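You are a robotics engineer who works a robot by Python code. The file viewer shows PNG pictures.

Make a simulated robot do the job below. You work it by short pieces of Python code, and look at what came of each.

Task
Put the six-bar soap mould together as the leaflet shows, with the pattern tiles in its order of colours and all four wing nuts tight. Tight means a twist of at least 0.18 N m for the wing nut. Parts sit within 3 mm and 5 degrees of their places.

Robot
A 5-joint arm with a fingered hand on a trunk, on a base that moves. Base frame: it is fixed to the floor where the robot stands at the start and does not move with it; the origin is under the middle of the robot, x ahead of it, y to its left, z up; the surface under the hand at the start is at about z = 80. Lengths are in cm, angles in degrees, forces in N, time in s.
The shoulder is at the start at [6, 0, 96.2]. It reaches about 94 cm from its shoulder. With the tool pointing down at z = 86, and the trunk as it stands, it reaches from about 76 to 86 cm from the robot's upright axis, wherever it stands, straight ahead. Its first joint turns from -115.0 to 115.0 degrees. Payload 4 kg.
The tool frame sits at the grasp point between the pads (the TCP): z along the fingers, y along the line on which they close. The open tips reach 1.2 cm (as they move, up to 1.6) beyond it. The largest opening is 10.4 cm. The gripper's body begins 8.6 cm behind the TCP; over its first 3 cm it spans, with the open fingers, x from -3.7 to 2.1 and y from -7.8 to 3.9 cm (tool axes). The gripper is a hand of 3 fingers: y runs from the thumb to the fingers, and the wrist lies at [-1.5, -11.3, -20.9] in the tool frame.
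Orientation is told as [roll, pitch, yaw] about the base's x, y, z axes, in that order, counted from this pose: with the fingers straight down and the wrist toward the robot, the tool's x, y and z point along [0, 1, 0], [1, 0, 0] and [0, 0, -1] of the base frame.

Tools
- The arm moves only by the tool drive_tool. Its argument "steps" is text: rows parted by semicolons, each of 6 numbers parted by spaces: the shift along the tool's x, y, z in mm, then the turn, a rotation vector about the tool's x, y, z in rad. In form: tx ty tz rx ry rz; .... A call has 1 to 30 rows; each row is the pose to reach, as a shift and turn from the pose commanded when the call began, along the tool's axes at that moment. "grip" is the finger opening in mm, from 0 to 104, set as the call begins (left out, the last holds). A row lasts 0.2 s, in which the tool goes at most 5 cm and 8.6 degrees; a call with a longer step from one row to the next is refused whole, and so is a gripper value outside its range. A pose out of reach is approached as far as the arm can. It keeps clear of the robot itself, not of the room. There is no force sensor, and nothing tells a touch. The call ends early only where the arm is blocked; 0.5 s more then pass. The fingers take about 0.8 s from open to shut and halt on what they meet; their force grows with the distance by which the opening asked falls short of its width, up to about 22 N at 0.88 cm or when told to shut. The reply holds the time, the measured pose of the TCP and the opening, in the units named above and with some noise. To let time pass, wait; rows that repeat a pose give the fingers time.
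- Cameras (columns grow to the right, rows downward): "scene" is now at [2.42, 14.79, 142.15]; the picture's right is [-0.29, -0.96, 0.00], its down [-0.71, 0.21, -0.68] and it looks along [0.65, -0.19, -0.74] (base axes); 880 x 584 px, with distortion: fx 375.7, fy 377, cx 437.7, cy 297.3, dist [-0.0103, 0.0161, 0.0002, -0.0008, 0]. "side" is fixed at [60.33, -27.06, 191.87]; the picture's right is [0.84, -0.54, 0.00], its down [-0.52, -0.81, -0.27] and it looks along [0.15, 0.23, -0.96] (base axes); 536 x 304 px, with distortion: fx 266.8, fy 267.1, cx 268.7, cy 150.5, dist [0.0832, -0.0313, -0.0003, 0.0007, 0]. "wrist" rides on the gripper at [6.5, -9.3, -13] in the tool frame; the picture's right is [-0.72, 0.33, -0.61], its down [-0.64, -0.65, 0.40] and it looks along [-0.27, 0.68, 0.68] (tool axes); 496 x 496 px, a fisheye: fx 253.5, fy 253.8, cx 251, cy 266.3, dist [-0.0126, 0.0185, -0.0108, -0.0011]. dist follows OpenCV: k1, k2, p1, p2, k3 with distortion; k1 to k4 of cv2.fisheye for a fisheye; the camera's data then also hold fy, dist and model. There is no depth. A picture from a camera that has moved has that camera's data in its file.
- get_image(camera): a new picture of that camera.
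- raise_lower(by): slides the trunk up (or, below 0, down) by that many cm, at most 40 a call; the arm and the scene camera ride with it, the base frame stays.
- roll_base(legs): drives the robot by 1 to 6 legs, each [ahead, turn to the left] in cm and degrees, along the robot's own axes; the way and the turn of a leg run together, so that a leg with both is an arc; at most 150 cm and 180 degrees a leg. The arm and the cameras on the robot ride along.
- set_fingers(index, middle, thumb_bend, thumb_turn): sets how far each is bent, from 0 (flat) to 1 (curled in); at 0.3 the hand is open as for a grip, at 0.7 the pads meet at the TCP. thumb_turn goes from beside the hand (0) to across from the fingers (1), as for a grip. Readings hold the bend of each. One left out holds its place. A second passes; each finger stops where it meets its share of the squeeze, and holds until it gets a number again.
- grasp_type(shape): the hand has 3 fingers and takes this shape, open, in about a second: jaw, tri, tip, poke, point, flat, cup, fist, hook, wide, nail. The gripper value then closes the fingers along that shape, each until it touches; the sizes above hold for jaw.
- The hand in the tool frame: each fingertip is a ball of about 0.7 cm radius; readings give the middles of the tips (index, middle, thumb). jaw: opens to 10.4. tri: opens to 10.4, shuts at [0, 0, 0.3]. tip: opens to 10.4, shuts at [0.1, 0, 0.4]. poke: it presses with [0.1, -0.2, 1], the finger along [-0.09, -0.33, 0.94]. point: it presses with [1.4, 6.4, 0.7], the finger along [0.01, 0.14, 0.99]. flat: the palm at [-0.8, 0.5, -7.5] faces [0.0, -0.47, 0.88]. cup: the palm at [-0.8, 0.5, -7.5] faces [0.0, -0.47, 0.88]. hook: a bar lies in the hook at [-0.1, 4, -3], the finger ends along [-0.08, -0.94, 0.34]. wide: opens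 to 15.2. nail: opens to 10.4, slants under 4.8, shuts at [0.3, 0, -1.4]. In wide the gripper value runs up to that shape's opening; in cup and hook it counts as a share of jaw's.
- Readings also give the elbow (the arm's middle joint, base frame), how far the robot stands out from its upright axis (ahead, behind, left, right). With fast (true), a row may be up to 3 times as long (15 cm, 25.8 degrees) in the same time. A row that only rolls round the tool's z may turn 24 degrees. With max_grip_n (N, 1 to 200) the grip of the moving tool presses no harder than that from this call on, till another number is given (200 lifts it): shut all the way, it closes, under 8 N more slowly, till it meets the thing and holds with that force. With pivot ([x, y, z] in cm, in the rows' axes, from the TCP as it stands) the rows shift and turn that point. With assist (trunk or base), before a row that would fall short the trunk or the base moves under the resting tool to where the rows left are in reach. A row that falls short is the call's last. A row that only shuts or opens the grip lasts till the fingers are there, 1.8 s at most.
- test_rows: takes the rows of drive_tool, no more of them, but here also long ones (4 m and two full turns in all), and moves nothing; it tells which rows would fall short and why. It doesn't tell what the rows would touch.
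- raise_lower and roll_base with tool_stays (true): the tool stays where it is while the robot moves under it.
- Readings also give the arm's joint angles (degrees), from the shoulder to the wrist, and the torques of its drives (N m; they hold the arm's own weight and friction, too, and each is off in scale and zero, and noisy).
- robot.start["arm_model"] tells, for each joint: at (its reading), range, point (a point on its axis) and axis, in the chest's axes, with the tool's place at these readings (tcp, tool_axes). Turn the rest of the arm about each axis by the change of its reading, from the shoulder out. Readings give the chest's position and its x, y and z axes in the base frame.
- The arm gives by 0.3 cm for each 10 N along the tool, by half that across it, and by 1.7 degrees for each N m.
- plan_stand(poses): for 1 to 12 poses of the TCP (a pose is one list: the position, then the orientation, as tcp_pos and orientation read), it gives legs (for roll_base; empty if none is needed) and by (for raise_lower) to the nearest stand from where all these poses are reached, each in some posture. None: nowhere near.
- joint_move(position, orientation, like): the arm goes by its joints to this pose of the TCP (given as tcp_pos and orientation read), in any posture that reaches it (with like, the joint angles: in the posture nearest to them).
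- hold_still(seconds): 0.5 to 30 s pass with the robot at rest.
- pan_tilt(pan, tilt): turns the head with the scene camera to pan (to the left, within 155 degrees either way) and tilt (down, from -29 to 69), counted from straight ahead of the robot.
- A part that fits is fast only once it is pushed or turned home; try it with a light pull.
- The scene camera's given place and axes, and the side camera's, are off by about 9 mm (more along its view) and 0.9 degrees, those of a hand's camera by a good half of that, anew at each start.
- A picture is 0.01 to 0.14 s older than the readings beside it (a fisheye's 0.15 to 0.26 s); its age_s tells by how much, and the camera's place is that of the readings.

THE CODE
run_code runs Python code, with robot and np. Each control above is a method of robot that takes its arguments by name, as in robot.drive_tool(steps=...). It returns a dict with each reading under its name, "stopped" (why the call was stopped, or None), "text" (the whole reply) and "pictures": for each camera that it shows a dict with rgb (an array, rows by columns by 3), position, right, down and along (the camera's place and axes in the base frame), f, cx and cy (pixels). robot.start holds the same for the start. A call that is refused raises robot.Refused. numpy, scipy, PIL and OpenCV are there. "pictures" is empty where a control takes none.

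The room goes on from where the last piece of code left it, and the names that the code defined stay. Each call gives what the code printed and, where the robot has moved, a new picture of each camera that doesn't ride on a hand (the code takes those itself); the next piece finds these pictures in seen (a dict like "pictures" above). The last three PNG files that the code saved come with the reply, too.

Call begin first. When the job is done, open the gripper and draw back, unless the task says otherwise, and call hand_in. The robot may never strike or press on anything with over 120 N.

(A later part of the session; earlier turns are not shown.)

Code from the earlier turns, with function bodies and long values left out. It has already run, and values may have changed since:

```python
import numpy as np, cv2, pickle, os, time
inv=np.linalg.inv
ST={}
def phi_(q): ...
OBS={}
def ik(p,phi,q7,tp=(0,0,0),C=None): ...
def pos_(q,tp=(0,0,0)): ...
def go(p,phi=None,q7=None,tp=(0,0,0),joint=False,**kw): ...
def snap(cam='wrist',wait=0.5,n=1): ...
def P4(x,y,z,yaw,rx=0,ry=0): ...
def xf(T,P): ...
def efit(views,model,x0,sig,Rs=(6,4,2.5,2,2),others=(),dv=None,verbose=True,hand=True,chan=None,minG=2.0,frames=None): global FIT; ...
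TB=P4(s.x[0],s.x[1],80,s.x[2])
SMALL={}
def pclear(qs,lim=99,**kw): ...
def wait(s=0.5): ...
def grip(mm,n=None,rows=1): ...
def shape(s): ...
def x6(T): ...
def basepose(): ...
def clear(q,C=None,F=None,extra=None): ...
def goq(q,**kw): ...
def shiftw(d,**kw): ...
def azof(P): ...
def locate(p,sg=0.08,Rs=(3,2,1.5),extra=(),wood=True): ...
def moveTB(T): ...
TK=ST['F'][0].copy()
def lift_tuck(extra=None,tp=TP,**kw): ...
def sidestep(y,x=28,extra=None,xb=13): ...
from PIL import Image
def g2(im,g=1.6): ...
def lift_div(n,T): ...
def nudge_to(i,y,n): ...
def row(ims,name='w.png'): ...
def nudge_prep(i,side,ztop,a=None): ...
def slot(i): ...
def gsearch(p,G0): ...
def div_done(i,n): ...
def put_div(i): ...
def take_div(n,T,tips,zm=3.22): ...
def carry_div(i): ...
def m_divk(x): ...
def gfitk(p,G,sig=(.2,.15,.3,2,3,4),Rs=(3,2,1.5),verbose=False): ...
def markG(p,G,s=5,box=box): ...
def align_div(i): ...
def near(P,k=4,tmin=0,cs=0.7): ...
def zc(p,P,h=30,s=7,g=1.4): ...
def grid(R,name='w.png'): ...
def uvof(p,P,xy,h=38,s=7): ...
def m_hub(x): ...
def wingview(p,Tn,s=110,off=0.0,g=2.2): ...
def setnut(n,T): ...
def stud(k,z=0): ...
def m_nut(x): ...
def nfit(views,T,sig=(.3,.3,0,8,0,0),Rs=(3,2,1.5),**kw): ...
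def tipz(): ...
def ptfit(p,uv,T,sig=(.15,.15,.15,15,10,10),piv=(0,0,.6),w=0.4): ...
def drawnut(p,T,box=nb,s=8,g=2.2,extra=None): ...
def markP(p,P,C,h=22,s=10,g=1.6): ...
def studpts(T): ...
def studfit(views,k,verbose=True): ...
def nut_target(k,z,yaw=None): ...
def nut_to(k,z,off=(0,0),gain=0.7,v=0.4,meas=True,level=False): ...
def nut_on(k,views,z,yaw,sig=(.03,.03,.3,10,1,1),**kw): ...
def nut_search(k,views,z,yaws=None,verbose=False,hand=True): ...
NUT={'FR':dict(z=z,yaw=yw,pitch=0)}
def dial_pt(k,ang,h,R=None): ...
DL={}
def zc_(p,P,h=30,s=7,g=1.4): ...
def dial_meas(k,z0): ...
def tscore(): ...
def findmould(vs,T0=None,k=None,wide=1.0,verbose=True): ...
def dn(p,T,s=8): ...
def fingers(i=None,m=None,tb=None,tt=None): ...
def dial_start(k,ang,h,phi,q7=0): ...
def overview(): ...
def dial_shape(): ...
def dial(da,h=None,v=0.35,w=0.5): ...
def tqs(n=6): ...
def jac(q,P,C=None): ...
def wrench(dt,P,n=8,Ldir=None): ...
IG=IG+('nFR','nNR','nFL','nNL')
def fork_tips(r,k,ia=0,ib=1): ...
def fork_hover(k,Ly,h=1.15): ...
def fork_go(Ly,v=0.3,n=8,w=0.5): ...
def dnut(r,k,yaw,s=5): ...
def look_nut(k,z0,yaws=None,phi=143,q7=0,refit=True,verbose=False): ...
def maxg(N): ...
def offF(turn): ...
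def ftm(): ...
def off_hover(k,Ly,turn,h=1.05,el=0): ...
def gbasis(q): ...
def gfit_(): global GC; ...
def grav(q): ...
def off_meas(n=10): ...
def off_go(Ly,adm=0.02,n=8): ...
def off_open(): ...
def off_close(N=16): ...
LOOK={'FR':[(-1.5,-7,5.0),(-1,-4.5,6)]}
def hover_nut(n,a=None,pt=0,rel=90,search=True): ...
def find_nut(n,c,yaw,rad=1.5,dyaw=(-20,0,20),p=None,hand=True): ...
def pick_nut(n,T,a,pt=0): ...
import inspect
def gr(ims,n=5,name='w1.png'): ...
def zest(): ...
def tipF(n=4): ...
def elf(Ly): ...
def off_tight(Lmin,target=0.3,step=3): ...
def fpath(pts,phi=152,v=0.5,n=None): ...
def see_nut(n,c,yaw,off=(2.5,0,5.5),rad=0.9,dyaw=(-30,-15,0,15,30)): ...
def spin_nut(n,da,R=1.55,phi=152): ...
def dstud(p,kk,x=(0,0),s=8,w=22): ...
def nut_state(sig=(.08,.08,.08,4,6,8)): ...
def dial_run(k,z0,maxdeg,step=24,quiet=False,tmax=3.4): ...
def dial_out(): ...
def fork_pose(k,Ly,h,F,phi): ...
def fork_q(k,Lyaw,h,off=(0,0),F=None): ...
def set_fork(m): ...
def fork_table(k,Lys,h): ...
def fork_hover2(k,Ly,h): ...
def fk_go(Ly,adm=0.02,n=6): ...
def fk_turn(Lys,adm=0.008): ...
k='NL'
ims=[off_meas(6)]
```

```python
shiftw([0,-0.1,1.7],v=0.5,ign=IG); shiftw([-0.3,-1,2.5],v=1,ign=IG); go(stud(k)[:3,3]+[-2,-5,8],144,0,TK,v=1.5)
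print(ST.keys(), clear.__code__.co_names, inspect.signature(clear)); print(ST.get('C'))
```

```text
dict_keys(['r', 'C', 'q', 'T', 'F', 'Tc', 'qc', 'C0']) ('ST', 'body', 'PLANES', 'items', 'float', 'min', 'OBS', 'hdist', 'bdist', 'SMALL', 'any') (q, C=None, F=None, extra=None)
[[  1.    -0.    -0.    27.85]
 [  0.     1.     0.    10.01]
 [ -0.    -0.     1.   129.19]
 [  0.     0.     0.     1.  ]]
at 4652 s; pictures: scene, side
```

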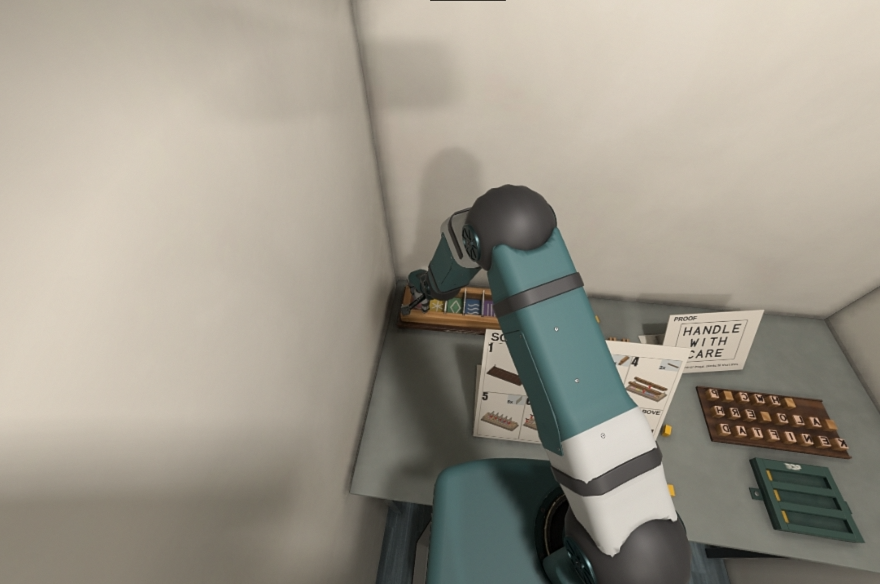

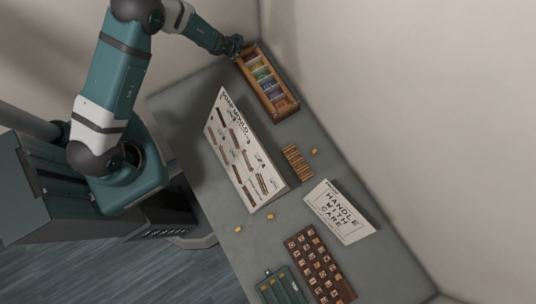

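```python
C0s=ST['C0'].copy(); Cs=ST['C'].copy()
try:
  for ys,zs in ((10,129.2),(0,129.2),(-6,129.2),(-6,120),(-12,120),(-18,118)):
    C=C0s.copy(); C[1,3]=ys; C[0,3]=28.2; C[2,3]=zs; ST['C0']=C; ST['C']=C
    for kk in ('NL','FL'):
        w=NUT[kk]['yaw']; DL.update(ij=(0,2),FF=offF(1.0),el=3); o=[]
        for Ly in (w+28,w+10,w-8):
            try:
                q=fork_q(kk,Ly,1.05); c=pclear([q],4); o.append((round(Ly),'phi',round(phi_(q)),'el',round(q[2]),'q7',round(q[4]),c.get('left'),c.get('back'),c.get('leaf')))
            except Exception as e: o.append((round(Ly),'no'))
        print(ys,zs,kk,'az %.0f'%azof(stud(kk)[:3,3]),o)
finally: ST['C0']=C0s; ST['C']=Cs
```

```text
10 129.2 NL az 33 [(61, 'phi', 139, 'el', 88, 'q7', -25, 0.62, None, None), (43, 'phi', 144, 'el', 85, 'q7', -3, 1.85, None, None), (25, 'phi', 145, 'el', 86, 'q7', 18, 2.9, None, None)]
10 129.2 FL az 28 [(65, 'phi', 134, 'el', 69, 'q7', -37, 0.34, 3.77, None), (47, 'phi', 143, 'el', 61, 'q7', -13, 1.39, 2.37, None), (29, 'phi', 145, 'el', 60, 'q7', 8, 2.4, 1.5, None)]
0 129.2 NL az 40 [(61, 'phi', 142, 'el', 69, 'q7', -16, 0.77, None, None), (43, 'phi', 145, 'el', 67, 'q7', 6, 2.04, None, None), (25, 'phi', 144, 'el', 70, 'q7', 27, 3.85, None, None)]
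0 129.2 FL az 35 [(65, 'phi', 138, 'el', 42, 'q7', -28, 0.48, 3.39, None), (47, 'phi', 144, 'el', 31, 'q7', -5, 1.57, 2.16, None), (29, 'phi', 145, 'el', 33, 'q7', 16, 3.24, 1.38, None)]
-6 129.2 NL az 43 [(61, 'phi', 143, 'el', 54, 'q7', -12, 0.84, None, None), (43, 'phi', 145, 'el', 52, 'q7', 10, 2.14, None, None), (25, 'phi', 144, 'el', 58, 'q7', 32, 3.98, None, None)]
-6 129.2 FL az 39 [(65, 'no'), (47, 'no'), (29, 'no')]
-6 120 NL az 43 [(61, 'phi', 143, 'el', 63, 'q7', -12, 0.84, None, None), (43, 'phi', 145, 'el', 62, 'q7', 10, 2.14, None, None), (25, 'phi', 144, 'el', 67, 'q7', 32, 3.98, None, None)]
-6 120 FL az 39 [(65, 'no'), (47, 'no'), (29, 'no')]
-12 120 NL az 47 [(61, 'phi', 144, 'el', 43, 'q7', -8, 0.9, None, 3.89), (43, 'phi', 145, 'el', 43, 'q7', 14, 2.23, None, 3.61), (25, 'phi', 143, 'el', 52, 'q7', 36, None, None, 2.8)]
-12 120 FL az 42 [(65, 'no'), (47, 'no'), (29, 'no')]
-18 118 NL az 49 [(61, 'no'), (43, 'no'), (25, 'no')]
-18 118 FL az 45 [(65, 'no'), (47, 'no'), (29, 'no')]
at 4652 s; pictures: none, as the robot has not moved
```

```python
go([86,33,97],150,0,TK,v=2); grip(104,200,rows=2); shape('point'); wait(2); tp=ST['F'][0].copy(); print(tp)
for n,v in SMALL.items():
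    if n in('longA','endB','div1','div2','base'): print(n,x6(v[0]).round(2),v[1] if n!='base' else '')
print({n:(x6(v[0]).round(1),v[1]) for n,v in SMALL.items() if 'rack' in n}, [n for n in OBS] if isinstance(OBS,dict) else type(OBS))
P0=xf(TB,[5.85+0.7+0.45,3.8+0.55,5.0])[0]; u=np.array([-0.84,-0.545,0])
for phi in (153,157):
    print(phi,pclear([ik(P0+[0,0,z],phi,0,tp) for z in (0,2,4)],3),pclear([ik(P0+u*0.55,phi,0,tp)],3))
```

```text
[ 1.4   6.33 -0.07]
base [91.74 27.25 80.   -0.64  0.    0.  ] 
endB [91.93 44.   82.2  -0.64  0.    0.  ] [((np.float64(-5.78), np.float64(-1.0), 0), (np.float64(5.78), np.float64(1.0), np.float64(1.76))), ((np.float64(-3.69), np.float64(-1.0), 0), (np.float64(3.69), np.float64(1.0), np.float64(3.52)))]
longA [96.54 27.25 82.2  -0.64  0.    0.  ] [((np.float64(-1.015), np.float64(-17.86), np.float64(1.72)), (np.float64(1.015), np.float64(17.86), np.float64(3.5))), ((np.float64(-1.015), np.float64(-15.675), 0), (np.float64(1.015), np.float64(15.675), np.float64(3.5)))]
div2 [91.74 27.23 82.2  -0.64  0.    0.  ] [((np.float64(-4.15), np.float64(-0.155), 0), (np.float64(4.15), np.float64(0.155), np.float64(5.05)))]
div1 [91.8  32.53 82.2  -0.64  0.    0.  ] [((np.float64(-4.15), np.float64(-0.155), 0), (np.float64(4.15), np.float64(0.155), np.float64(5.05)))]
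{'rack': (array([ 83.4, -11.4,  80. ,  -1.7,   0. ,   0. ]), [((-3.2, -8.4, 0), (3.2, 8.4, 2.2))])} ['leaf', 'sign']
153 {'base': 2.08, 'longA': 0.31, 'div2': 0.05, 'div1': 0.64} {'base': 2.08, 'green': 2.85, 'longA': -0.13, 'div2': -0.11, 'div1': 0.87}
157 {'base': 2.08, 'longA': 0.37, 'div2': 0.33, 'div1': 0.74} {'base': 2.08, 'green': 2.85, 'longA': -0.09, 'div2': 0.19, 'div1': 0.93}
at 4663 s; pictures: scene, side
```

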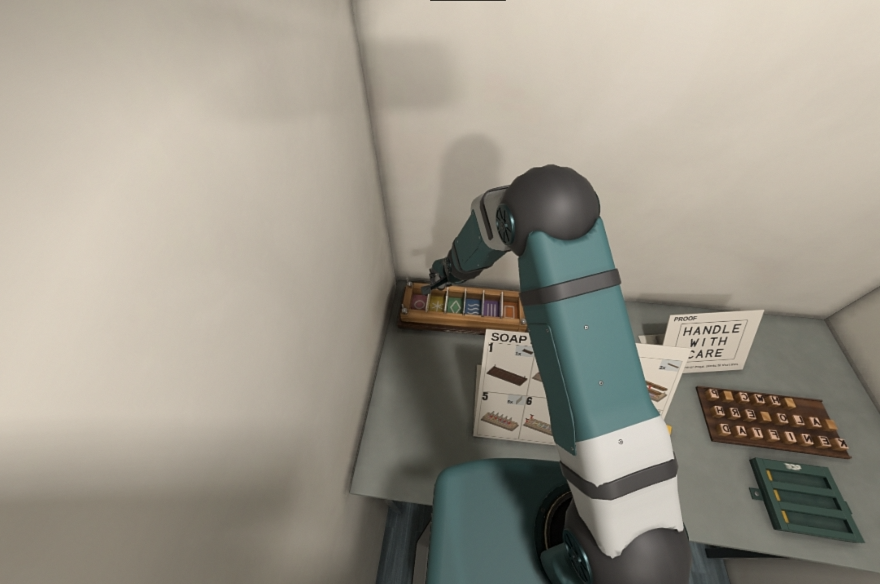

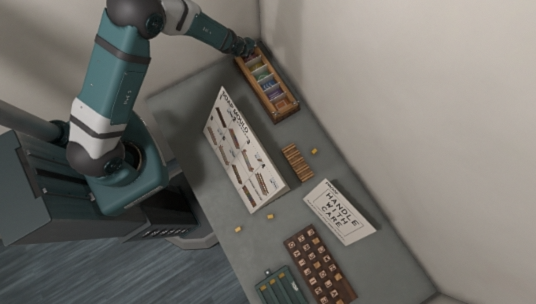

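```python
for zz in (5.0,5.25):
  P0=xf(TB,[5.85+0.7+0.45,3.8+0.55,zz])[0]
  for phi in (161,165,169):
    print(zz,phi,pclear([ik(P0+[0,0,z],phi,0,tp) for z in (0,2,4)],3),pclear([ik(P0+u*s,phi,0,tp) for s in (0.55,1.2)],3))
```

```text
5.0 161 {'back': 2.93, 'base': 2.08, 'longA': 0.37, 'div2': 0.6, 'div1': 0.88} {'base': 2.08, 'yellow': 2.92, 'green': 2.44, 'longA': -0.63, 'div2': -0.01, 'div1': 0.99}
5.0 165 {'back': 2.68, 'base': 2.08, 'longA': 0.37, 'div2': 0.87, 'div1': 1.04} {'base': 2.08, 'yellow': 2.92, 'green': 2.44, 'longA': -0.63, 'div2': 0.22, 'div1': 1.07}
5.0 169 {'back': 2.44, 'base': 2.08, 'longA': 0.37, 'div2': 1.14, 'div1': 1.22} {'back': 2.9, 'base': 2.08, 'yellow': 2.92, 'green': 2.44, 'longA': -0.63, 'div2': 0.45, 'div1': 1.18}
5.25 161 {'back': 2.93, 'base': 2.33, 'longA': 0.37, 'div2': 0.83, 'div1': 1.07} {'base': 2.33, 'green': 2.62, 'longA': -0.63, 'div2': 0.21, 'div1': 1.17}
5.25 165 {'back': 2.68, 'base': 2.33, 'longA': 0.37, 'div2': 1.1, 'div1': 1.24} {'base': 2.33, 'green': 2.62, 'longA': -0.63, 'div2': 0.42, 'div1': 1.27}
5.25 169 {'back': 2.44, 'base': 2.33, 'longA': 0.37, 'div2': 1.36, 'div1': 1.42} {'back': 2.9, 'base': 2.33, 'green': 2.62, 'longA': -0.63, 'div2': 0.65, 'div1': 1.38}
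at 4663 s; pictures: none, as the robot has not moved
```

```python
P0=xf(TB,[5.85+0.7+0.45,3.8+0.55,5.15])[0]; phi=168
go(P0+[-1,0,7],phi,0,tp,v=2); go(P0+[0,0,2.2],phi,0,tp,v=1)
p=snap(n=3); r=locate(p,sg=0.12); b=r['position']-p['position']; print('cam',b.round(2),np.median(np.abs(FIT['es'][0])))
b=np.clip(b,-.2,.2); go(P0-b,phi,0,tp,v=0.5,ign=IG); wait(0.5); DL['t0']=tqs(6).mean(0); F0=ST['F'][0].copy(); q0=ST['q'].copy()
def Ftip(n=3):
    dt=tqs(n).mean(0)-DL['t0']-(grav(ST['q'])-grav(q0)); J=jac(ST['q'],pos_(ST['q'],ST['F'][0]))[:3].T; sg=np.array([.3,.4,.35,.1,.05]); return np.linalg.lstsq(J/sg[:,None],dt/sg,rcond=None)[0]
for s in np.arange(0.5,1.75,0.4):
    go(P0-b+u*s,phi,0,tp,v=0.3,ign=IG); F=Ftip(); print('%.1f'%s,'F',F.round(1),'dF',(ST['F'][0]-F0).round(2),'tip moved',(pos_(ST['q'],ST['F'][0])-P0+b).round(2))
    if np.linalg.norm(F)>22 or np.linalg.norm(ST['F'][0]-F0)>1.1: break
p=snap(n=2); g2(Image.fromarray(p['rgb'].astype(np.uint8)).resize((992,992)),1.5).save('w1.png')
```

```text
cam [0.02 0.07 0.02] 0.38200243405679873
0.5 F [-0.5 -0.1 -0.1] dF [0.01 0.01 0.03] tip moved [-0.44 -0.34 -0.1 ]
0.9 F [-3.6 -1.1  0.4] dF [0.04 0.   0.12] tip moved [-0.6  -0.72 -0.08]
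1.3 F [-7.1 -2.1  1.4] dF [ 0.01 -0.02  0.1 ] tip moved [-0.87 -0.83  0.06]
1.7 F [-8.2 -2.5  1. ] dF [ 0.01 -0.02  0.1 ] tip moved [-1.09 -1.01  0.15]
at 4681 s; pictures: scene, side, w1.png
```

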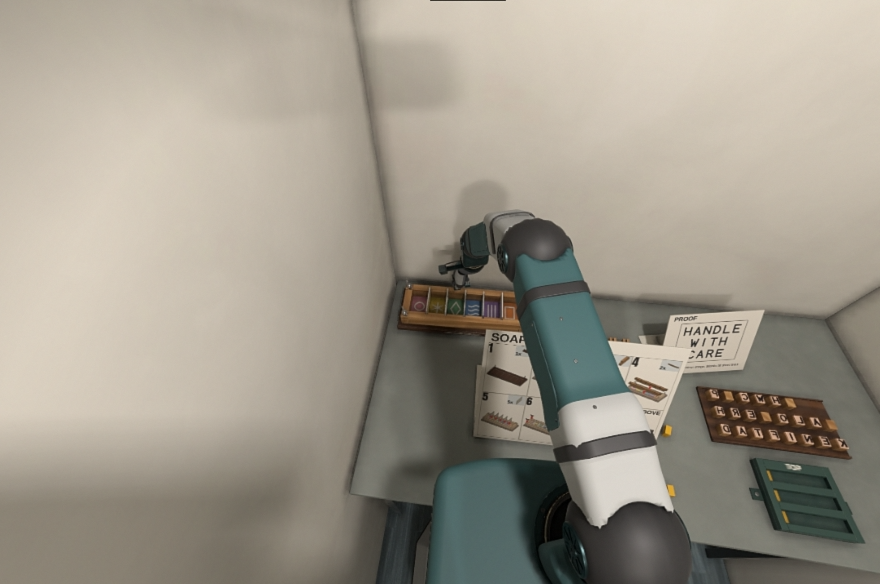

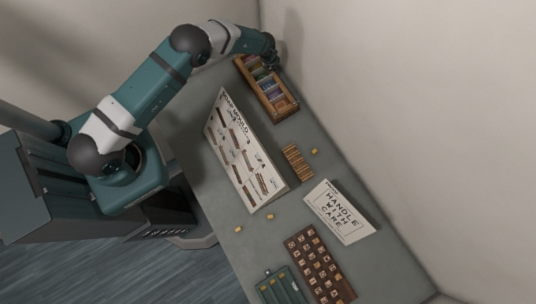

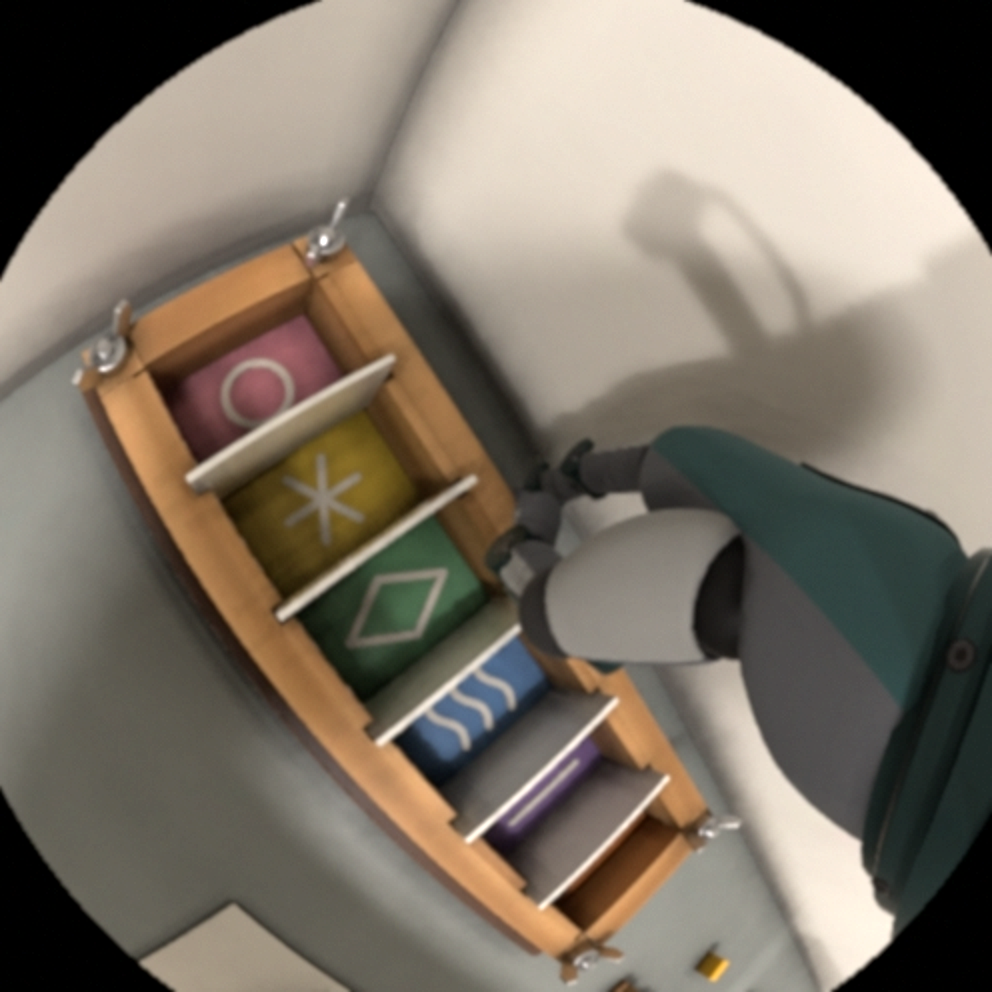

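```python
def track():
    p=snap(n=2); Tm,med=findmould([p],TB,'FL'); 
    if med<0.45: moveTB(Tm)
    t=xf(inv(TB),pos_(ST['q'],ST['F'][0]))[0]; c=pclear([ST['q']],2); print('   tip in mould',t.round(2),{a:b for a,b in c.items() if 'div' in a}); return t,c
t,c=track()
for i in range(5):
    if min([v for a,v in c.items() if 'div' in a]+[9])<0.25: break
    shiftw(u*0.4,v=0.3,ign=IG); F=Ftip(); print('F',F.round(1),'dF',(ST['F'][0]-F0).round(2)); t,c=track()
    if np.linalg.norm(F)>20: break
```

```text
mould moved [-0.39 -0.13  0.6 ] now [91.35 27.13 -0.04] score 165 med 0.42
   tip in mould [6.32 3.27 5.41] {'div2': 0.73, 'div1': 1.83}
F [-7.5 -2.3 -0. ] dF [-0.11 -0.11  0.16]
mould moved [-0.49  0.02  0.83] now [90.86 27.15  0.79] score 160 med 0.41
   tip in mould [6.43 3.04 5.47] {'div2': 0.81}
F [-8.6 -3.6 -0.7] dF [-0.09 -0.03  0.1 ]
mould moved [-0.05 -0.07  0.1 ] now [90.81 27.07  0.89] score 165 med 0.42
   tip in mould [6.3  2.85 5.33] {'div2': 0.72}
F [-8.5 -2.7 -1.1] dF [-0.11 -0.16  0.02]
mould moved [-0.4  -0.15  0.52] now [90.41 26.92  1.4 ] score 179 med 0.40
   tip in mould [6.26 2.59 5.49] {'div2': 0.72}
F [-7.3 -2.6 -1. ] dF [ 0.02 -0.14  0.18]
mould moved [-0.5  -0.05  0.31] now [89.91 26.86  1.71] score 179 med 0.36
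   tip in mould [6.46 2.35 5.41] {'div2': 0.87}
F [-8.2 -1.8 -0.8] dF [ 0.   -0.02  0.05]
mould moved [ 0.03 -0.07  0.04] now [89.94 26.79  1.75] score 178 med 0.41
   tip in mould [6.19 2.18 5.26] {'div2': 0.6}
at 4696 s; pictures: scene, side
```

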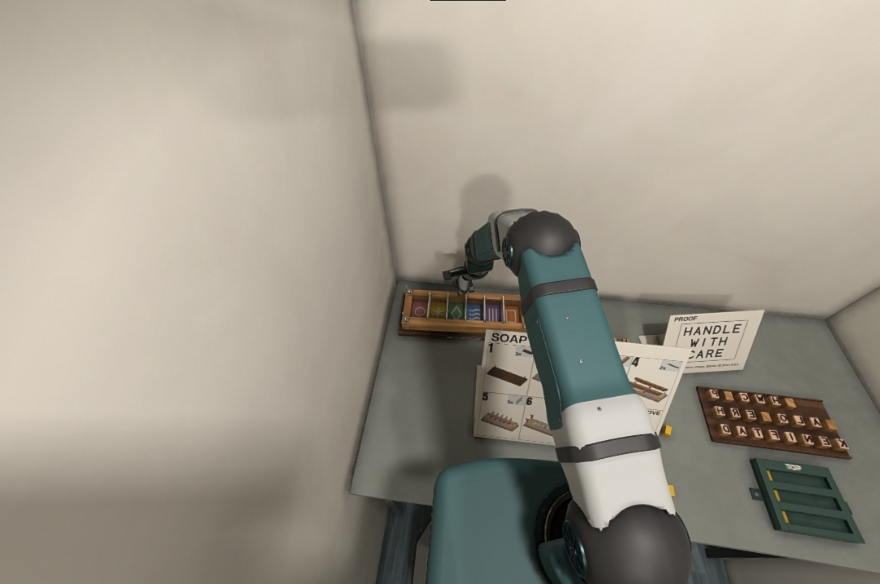

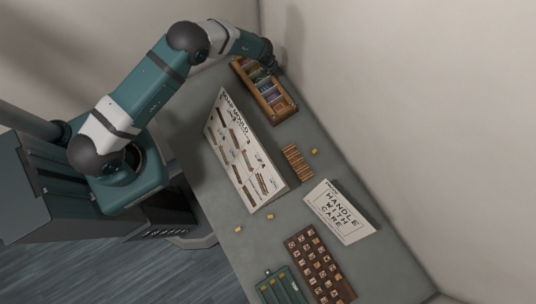

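```python
shiftw([0.9,0.1,0],v=0.4,ign=IG); shiftw([0,0,3],v=0.8,ign=IG); shiftw([-1,1,3],v=1.5,ign=IG)
vs=[]
for d in ((-4,-14,11),(-4,-7,9)):
    go(stud('FL')[:3,3]+d,152,0,TK,v=2); vs.append(snap(n=3))
Tm,med=findmould(vs,TB,'FL'); assert med<0.36; moveTB(Tm)
P0=xf(TB,[1.5,17.8+0.7+0.5,5.2])[0]; u=-TB[:3,1]
for phi in (156,162,168):
    print(phi,pclear([ik(P0+[0,0,z],phi,0,tp) for z in (0,2,4)],3),pclear([ik(P0+u*s,phi,0,tp) for s in (0.55,1.2)],3))
```

```text
mould moved [-0.1   0.04  0.03] now [89.84 26.83  1.78] score 442 med 0.21
156 {'base': 2.2, 'studs': 2.53, 'endB': 0.42, 'longA': 1.83, 'longB': 2.89, 'nFL': 2.02, 'nNL': 1.46} {'base': 2.2, 'studs': 2.07, 'pink': 2.43, 'endB': -0.7, 'longA': 1.63, 'longB': 2.85, 'div0': 2.23, 'nFL': 1.62, 'nNL': 1.5}
162 {'left': 2.95, 'base': 2.22, 'studs': 2.43, 'endB': 0.46, 'longA': 1.78, 'nFL': 1.82, 'nNL': 1.97} {'base': 2.22, 'studs': 1.9, 'pink': 2.44, 'endB': -0.7, 'longA': 1.55, 'div0': 2.55, 'nFL': 1.48, 'nNL': 1.96}
168 {'left': 2.11, 'base': 2.23, 'studs': 2.33, 'endB': 0.49, 'longA': 1.72, 'nFL': 1.63, 'nNL': 2.47} {'left': 2.58, 'base': 2.23, 'studs': 1.74, 'pink': 2.45, 'endB': -0.7, 'longA': 1.47, 'div0': 2.9, 'nFL': 1.35, 'nNL': 2.43}
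at 4704 s; pictures: scene, side
```

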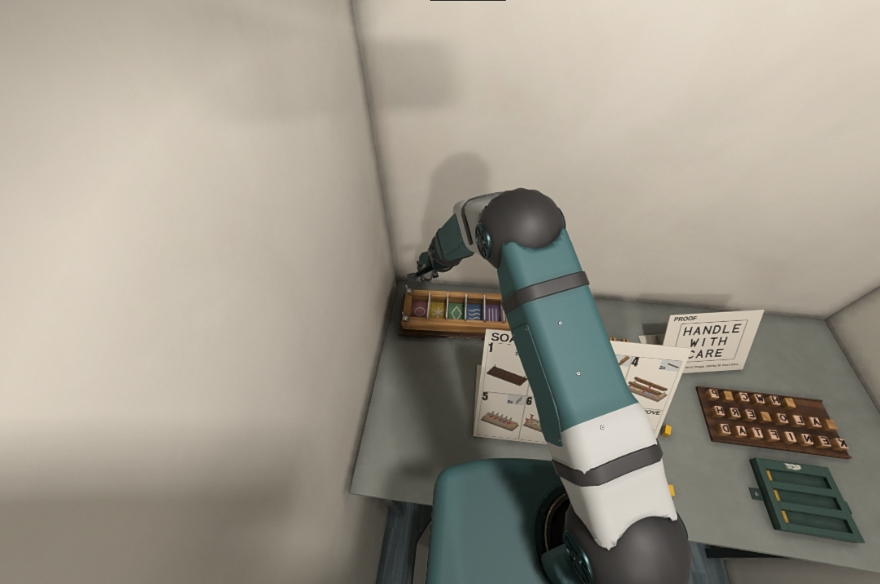

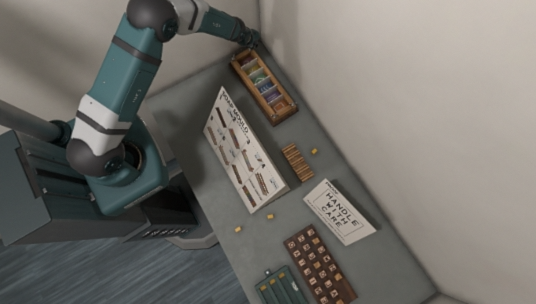

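```python
phi=160; P0=xf(TB,[1.5,17.8+0.7+0.5,5.0])[0]
go(P0+[-0.5,-1.5,7],phi,0,tp,v=2); go(P0+[0,0,3],phi,0,tp,v=1); go(P0,phi,0,tp,v=0.5,ign=IG); wait(0.5); DL['t0']=tqs(6).mean(0); F0=ST['F'][0].copy(); q0=ST['q'].copy()
for s in np.arange(0.6,2.7,0.4):
    go(P0+u*s,phi,0,tp,v=0.3,ign=IG); F=Ftip(); print('%.1f'%s,'F',F.round(1),'dF',(ST['F'][0]-F0).round(2),'tip moved',(pos_(ST['q'],ST['F'][0])-P0).round(2))
    if np.linalg.norm(F)>18 or np.linalg.norm(ST['F'][0]-F0)>1.1: break
shiftw(-u*1.2,v=0.4,ign=IG); shiftw([0,0,3],v=0.8,ign=IG); shiftw([-1,-1,3],v=1.5,ign=IG)
vs=[]; T0=TB@P4(0,-1.2,0,-0.7)
for d in ((-4,-8,9),(-4,-15,11)):
    go(stud('FL')[:3,3]+d,152,0,TK,v=2); vs.append(snap(n=3))
Tm,med=findmould(vs,T0,'FL'); assert med<0.3; moveTB(Tm); print(np.hypot(*(TB[:2,3]-[88.17,28.65])))
```

```text
0.6 F [ 0.2 -2.3 -0.3] dF [-0.01  0.16 -0.12] tip moved [ 0.07 -0.77  0.09]
1.0 F [-0.4 -5.6 -0.9] dF [ 0.04  0.16 -0.08] tip moved [-0.04 -0.91  0.1 ]
1.4 F [-0.2 -8.9 -0.6] dF [-0.05  0.12 -0.06] tip moved [-0.12 -1.06  0.06]
1.8 F [ 0.2 -9.4 -1.5] dF [ 0.05  0.   -0.06] tip moved [-0.2  -1.39  0.13]
2.2 F [ 0.4 -8.4  0. ] dF [-0.07  0.01 -0.07] tip moved [-0.19 -1.91  0.1 ]
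2.6 F [ 1.4 -9.8 -1. ] dF [-0.15 -0.03 -0.06] tip moved [-0.26 -2.31  0.08]
mould moved [-0.08 -0.05  0.8 ] now [89.8  25.58  1.88] score 388 med 0.23
3.4728552812064035
at 4735 s; pictures: scene, side
```

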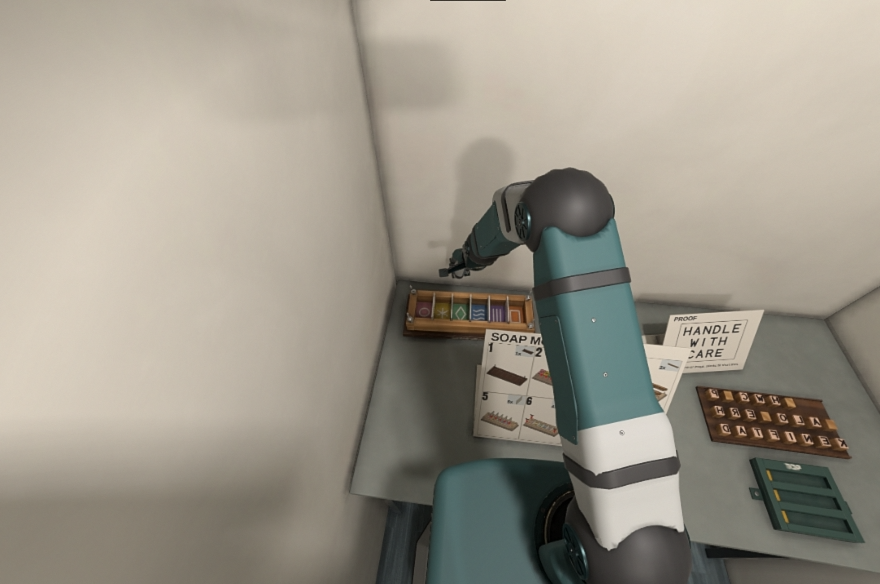

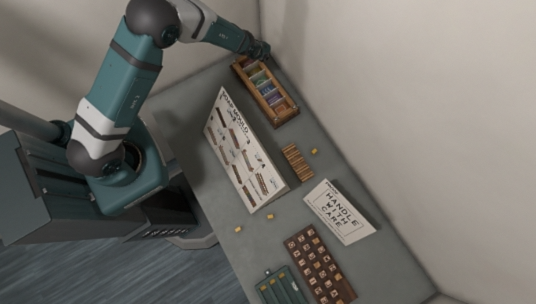

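```python
NUT['NL']['yaw']=35.5; NUT['FL']['yaw']=39.9
C0s=ST['C0'].copy(); Cs=ST['C'].copy(); Fs=ST['F'].copy()
try:
  ST['F']=np.array([[0.6,2.41,0.46],[-0.9,-0.42,-4.66],[0,-2.2,0.35]])
  for ys,zs in ((-2,129.2),(-5,129.2),(-5,122),(-8,122)):
    C=C0s.copy(); C[1,3]=ys; C[0,3]=28.2; C[2,3]=zs; ST['C0']=C; ST['C']=C
    for kk in ('NL','FL'):
        w=NUT[kk]['yaw']; DL.update(ij=(0,2),FF=offF(1.0),el=5); o=[]
        for Ly in (w+27,w+10,w-10):
            try:
                q=fork_q(kk,Ly,1.05); c=pclear([q],4); o.append((round(Ly),'phi',round(phi_(q)),'el',round(q[2]),'q7',round(q[4]),c.get('left'),c.get('back'),c.get('leaf')))
            except Exception as e: o.append((round(Ly),'no'))
        print(ys,zs,kk,'az %.0f'%azof(stud(kk)[:3,3]),o)
finally: ST['C0']=C0s; ST['C']=Cs; ST['F']=Fs
```

```text
-2 129.2 NL az 41 [(62, 'phi', 144, 'el', 73, 'q7', -16, 2.6, None, None), (46, 'phi', 147, 'el', 72, 'q7', 4, 3.78, None, None), (26, 'phi', 146, 'el', 75, 'q7', 28, None, None, None)]
-2 129.2 FL az 37 [(67, 'phi', 141, 'el', 49, 'q7', -27, 1.91, None, None), (50, 'phi', 146, 'el', 41, 'q7', -6, 2.91, None, None), (30, 'phi', 147, 'el', 42, 'q7', 18, None, 3.88, None)]
-5 129.2 NL az 43 [(62, 'phi', 145, 'el', 67, 'q7', -14, 2.63, None, None), (46, 'phi', 147, 'el', 65, 'q7', 7, 3.82, None, None), (26, 'phi', 146, 'el', 69, 'q7', 31, None, None, None)]
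-5 129.2 FL az 38 [(67, 'phi', 142, 'el', 36, 'q7', -25, 1.94, None, None), (50, 'phi', 146, 'el', 23, 'q7', -4, 2.95, None, None), (30, 'phi', 147, 'el', 29, 'q7', 20, None, 3.85, None)]
-5 122 NL az 43 [(62, 'phi', 145, 'el', 73, 'q7', -14, 2.63, None, None), (46, 'phi', 147, 'el', 72, 'q7', 7, 3.82, None, None), (26, 'phi', 146, 'el', 76, 'q7', 31, None, None, None)]
-5 122 FL az 38 [(67, 'phi', 142, 'el', 48, 'q7', -25, 1.94, None, None), (50, 'phi', 146, 'el', 40, 'q7', -4, 2.95, None, None), (30, 'phi', 147, 'el', 43, 'q7', 20, None, 3.85, None)]
-8 122 NL az 45 [(62, 'phi', 145, 'el', 66, 'q7', -12, 2.66, None, None), (46, 'phi', 147, 'el', 65, 'q7', 9, 3.87, None, None), (26, 'phi', 146, 'el', 70, 'q7', 33, None, None, None)]
-8 122 FL az 40 [(67, 'phi', 142, 'el', 35, 'q7', -23, 1.97, None, 3.89), (50, 'phi', 146, 'el', 21, 'q7', -2, 2.99, None, 2.32), (30, 'phi', 147, 'el', 30, 'q7', 22, None, 3.82, 3.54)]
at 4735 s; pictures: none, as the robot has not moved
```

```python
go([86,30,98],150,0,TK,v=2); grip(104,200,rows=2); shape('tip'); grip(40,rows=3); fingers(0.58,None,0.6,1.0)
lift_tuck(); sidestep(-2); print(basepose(),ST['F'].ravel())
k='NL'; S=stud(k)[:3,3]
goq(ik(S+[0,-10,29],152,0,TK)); go(S+[2,-7,13],148,0,TK,v=2.5)
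LOOK['NL']=[(3,-7,6.5),(1,-4,6)]; LOOK['FL']=[(-4,-8,6.5),(-2,-4,6)]
z,y=look_nut(k,0.03,phi=145)
```

```text
base [14.2 -1.8 40.6]
base [28.1 -1.7  0.4]
[28.09  -1.66   0.424] [ 0.56  2.44  0.39 -0.93 -0.45 -4.62  0.1  -2.08  0.35]
mould moved [ 0.09 -0.01  0.06] now [89.89 25.58  1.93] score 267 med 0.28
nut z 0.001 yaw 34.8 (to mould 32.8)
at 4768 s; pictures: scene, side, w2.png
```

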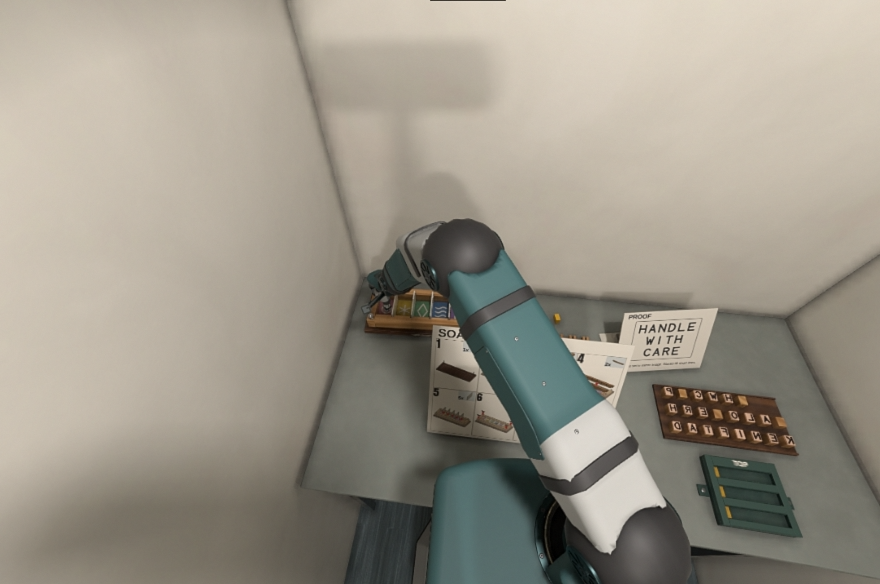

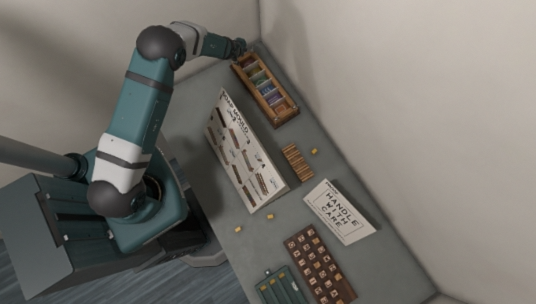

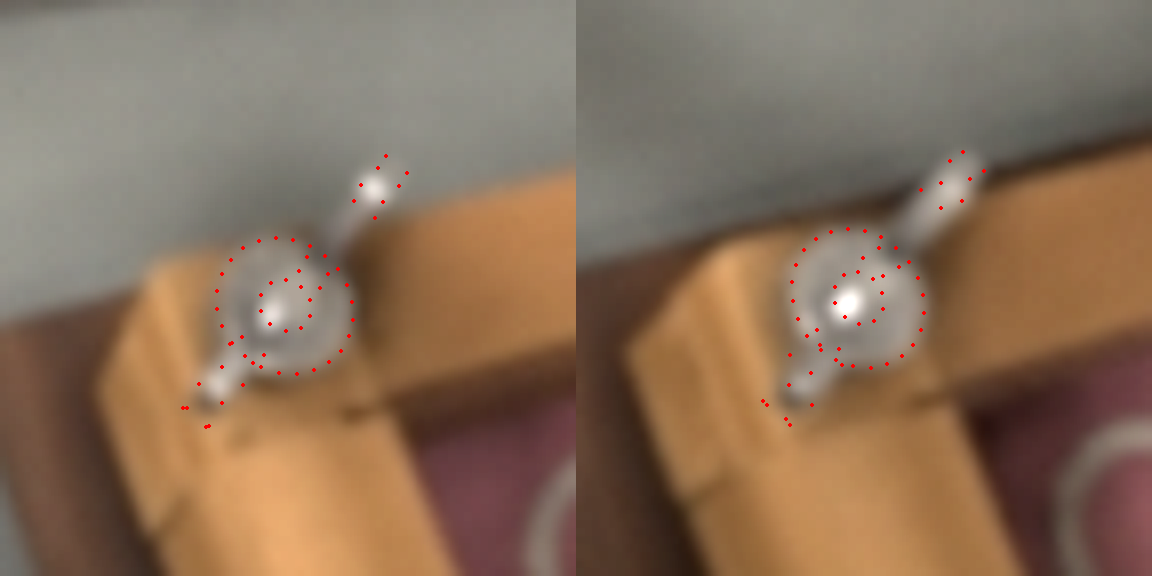

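```python
DL['pf']=None
ims=[off_hover(k,y+27,1.0,h=1.0,el=5)]; print(ST['F'].ravel())
maxg(6); fingers(0.74,None,0.745); wait(0.8); ims.append(off_meas(6)); print(ST['F'].ravel())
row(ims,'w1.png')
```

```text
q [-39.841  72.691  73.554  -2.002 -15.573] phi 144.2 {'studs': 0.87, 'endB': 0.67, 'longB': 0.43, 'nNL': -0.03} open tips [ 1.31  2.1   0.84 -1.07 -1.76  1.13]
centre [0.01 0.29 2.73] cam [-0.08  0.13  0.11] med 0.34
baseline [  0.   -24.75  -6.2   -0.49   0.19]
Ly 62 R [2.44 2.1 ] ang [  59. -122.] z [0.87 1.16]  cam [-0.05  0.07] med 0.34
[ 0.56  2.44  0.39 -0.93 -0.45 -4.62  0.1  -2.08  0.35]
Ly 62 R [1.34 1.28] ang [  70. -110.] z [1.02 1.17] F [ 0.8  3.6 -0.9] Mz -0.036 dq7 0.133 (sd 0.02) cam [-0.08  0.07] med 0.45
[ 0.67  1.39  0.29 -0.93 -0.45 -4.62 -0.1  -1.12  0.36]
at 4782 s; pictures: scene, side, w1.png
```

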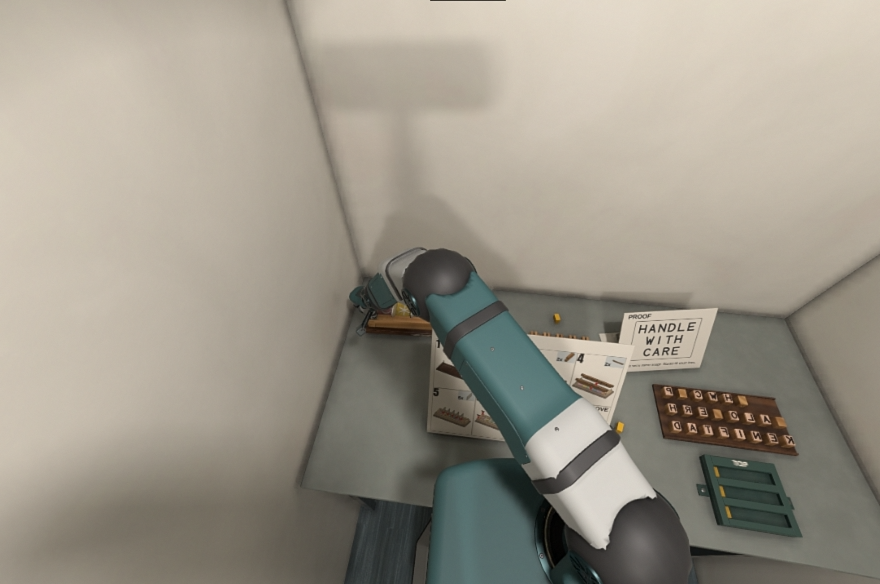

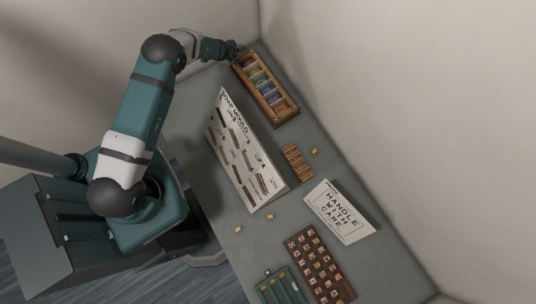

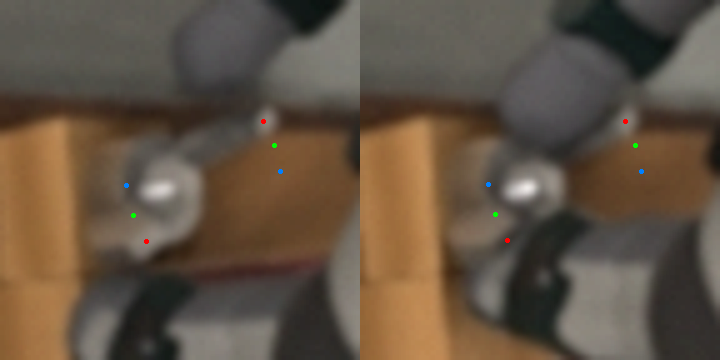

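```python
maxg(14); fingers(0.74,None,0.745); wait(0.8); ims=[off_meas(8)]
def off_tight(Lmin,target=0.3,step=3):
    ims=[]; last=0
    while DL['Ly']-step>=Lmin:
        q=fork_q(DL['k'],DL['Ly']-step,DL['h']+DL['dh'],DL['off']); c=pclear([q],3)
        if min(c.get(n,9) for n in ('leaf','left','back'))<0.7: print('clearance',c); break
        ims.append(off_go(DL['Ly']-step)); M=-DL['W'][5]
        if M>target+0.04 or min(M,last)>target or np.abs(DL['W'][:3]).max()>8 or DL['med']>0.6 or DL['R2'].min()<0.85: break
        last=M
    return ims
if DL['R2'].min()>0.85: ims+=off_tight(26,target=0.28)
gr(ims[-10:])
```

```text
Ly 62 R [1.12 1.28] ang [  75. -110.] z [1.13 1.2 ] F [ 0.9  3.9 -1.8] Mz -0.072 dq7 0.168 (sd 0.05) cam [-0.06  0.07] med 0.36
Ly 59 R [1.06 1.23] ang [  74. -113.] z [1.13 1.22] F [ 1.2  1.  -2.8] Mz -0.072 dq7 0.057 (sd 0.06) cam [-0.08  0.14] med 0.34
Ly 56 R [1.07 1.25] ang [  74. -118.] z [1.17 1.3 ] F [-1.8  3.7  1.3] Mz -0.120 dq7 0.269 (sd 0.06) cam [-0.12  0.12] med 0.31
Ly 53 R [1.1  1.19] ang [  71. -119.] z [1.16 1.32] F [-0.1  2.1 -0.2] Mz -0.146 dq7 0.197 (sd 0.03) cam [-0.08  0.14] med 0.31
Ly 50 R [1.11 1.24] ang [  69. -118.] z [1.21 1.4 ] F [ 2.7 -0.2  0.5] Mz -0.199 dq7 0.134 (sd 0.02) cam [-0.06  0.24] med 0.31
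Ly 47 R [1.22 1.19] ang [  67. -120.] z [1.07 1.3 ] F [-0.1  1.7 -0.1] Mz -0.180 dq7 0.214 (sd 0.04) cam [-0.06  0.13] med 0.35
Ly 44 R [1.22 1.2 ] ang [  65. -124.] z [1.11 1.32] F [ 2.5 -0.1 -0.4] Mz -0.204 dq7 0.149 (sd 0.06) cam [-0.06  0.11] med 0.34
Ly 41 R [1.12 1.17] ang [  61. -119.] z [1.08 1.26] F [ 1.5 -2.5 -0.5] Mz -0.275 dq7 0.125 (sd 0.04) cam [-0.01  0.09] med 0.34
Ly 38 R [1.07 1.23] ang [  57. -121.] z [1.07 1.23] F [ 0.6 -3.   0.4] Mz -0.282 dq7 0.128 (sd 0.06) cam [-0.01  0.09] med 0.33
Ly 35 R [1.13 1.17] ang [  52. -122.] z [1.04 1.18] F [ 3.6 -2.3  1. ] Mz -0.321 dq7 0.201 (sd 0.05) cam [0.03 0.07] med 0.38
at 4825 s; pictures: scene, side, w1.png
```

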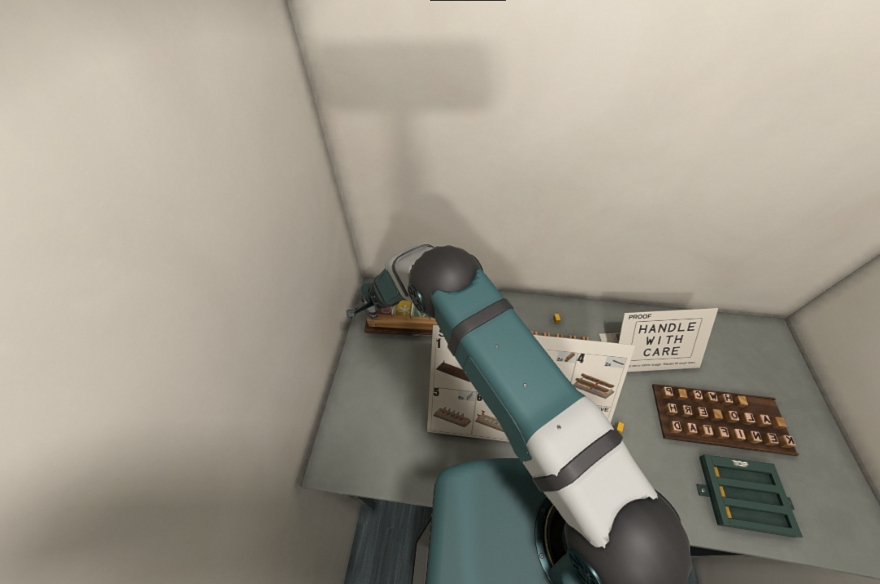

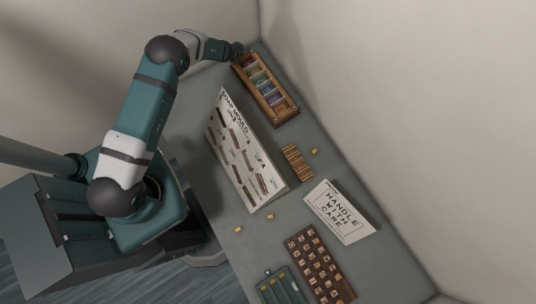

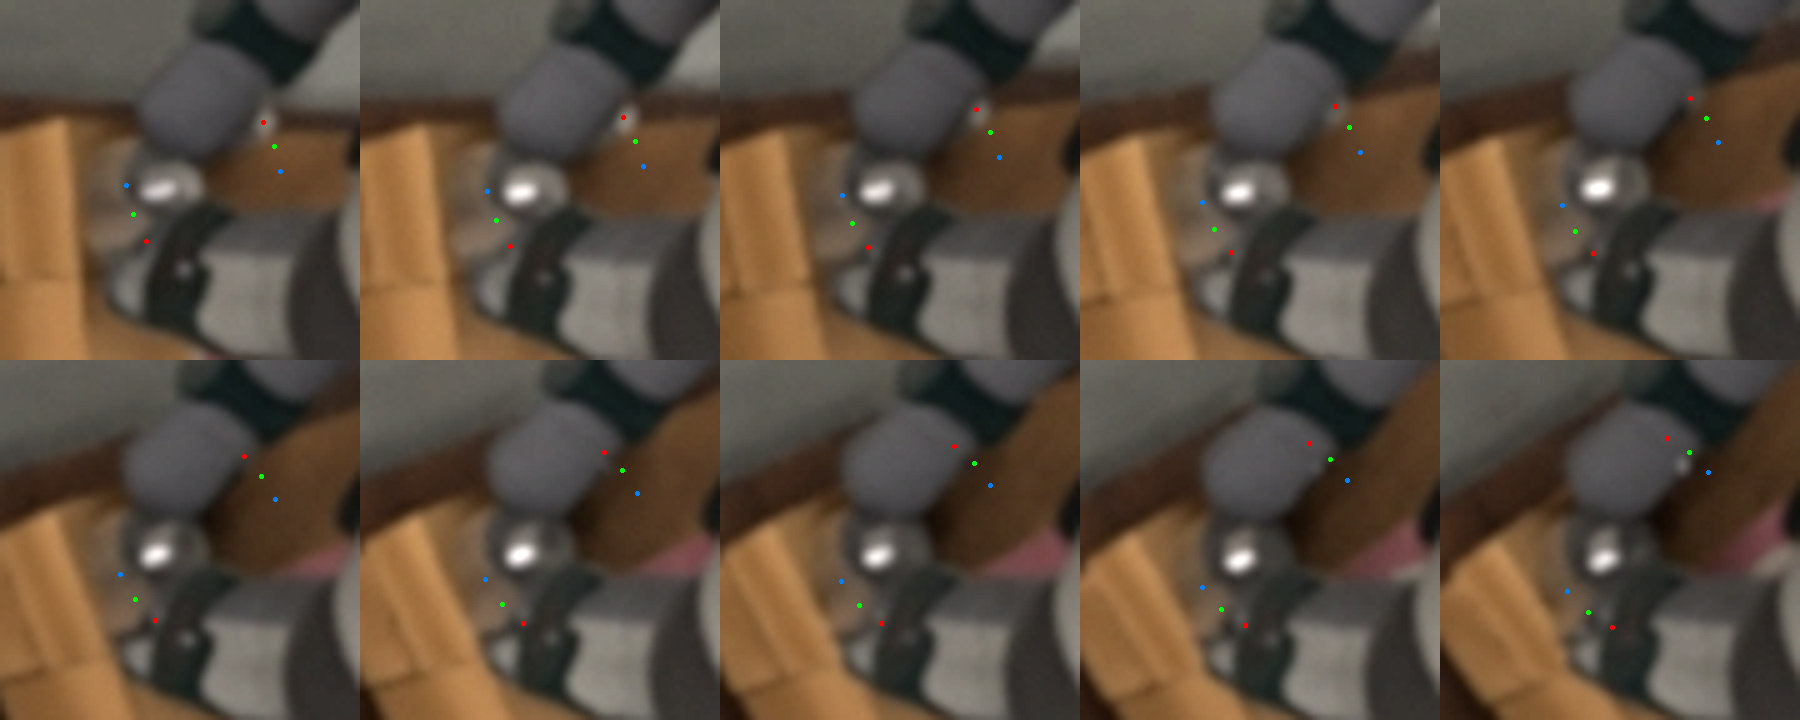

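```python
ims=[off_go(32.5)]
if DL['W'][5]>-0.37: ims.append(off_go(30))
ims.append(off_meas(10))
off_open(); ims.append(off_meas(10))
shiftw([0,0,3.8],v=0.8,ign=IG); row(ims,'w1.png')
z,y=look_nut(k,0.03,phi=145)
```

```text
Ly 32 R [1.05 1.25] ang [  49. -125.] z [1.02 1.15] F [ 0.7 -3.8  2.5] Mz -0.338 dq7 0.186 (sd 0.06) cam [-0.03  0.02] med 0.26
Ly 30 R [1.12 1.25] ang [  48. -124.] z [1.06 1.11] F [ 3.  -1.9  2.2] Mz -0.324 dq7 0.251 (sd 0.07) cam [-0.05  0.11] med 0.41
Ly 30 R [1.12 1.19] ang [  47. -131.] z [1.04 1.17] F [ 3.2 -1.8  2. ] Mz -0.305 dq7 0.234 (sd 0.03) cam [-0.05  0.1 ] med 0.41
Ly 30 R [2.07 2.4 ] ang [  35. -156.] z [0.82 1.15] F [ 1.3 -1.4  0.1] Mz -0.027 dq7 -0.021 (sd 0.06) cam [-0.06  0.14] med 0.49
mould moved [-0.05 -0.04 -0.2 ] now [89.84 25.54  1.74] score 266 med 0.27
nut z -0.004 yaw 17.5 (to mould 15.8)
at 4852 s; pictures: scene, side, w1.png, w2.png
```

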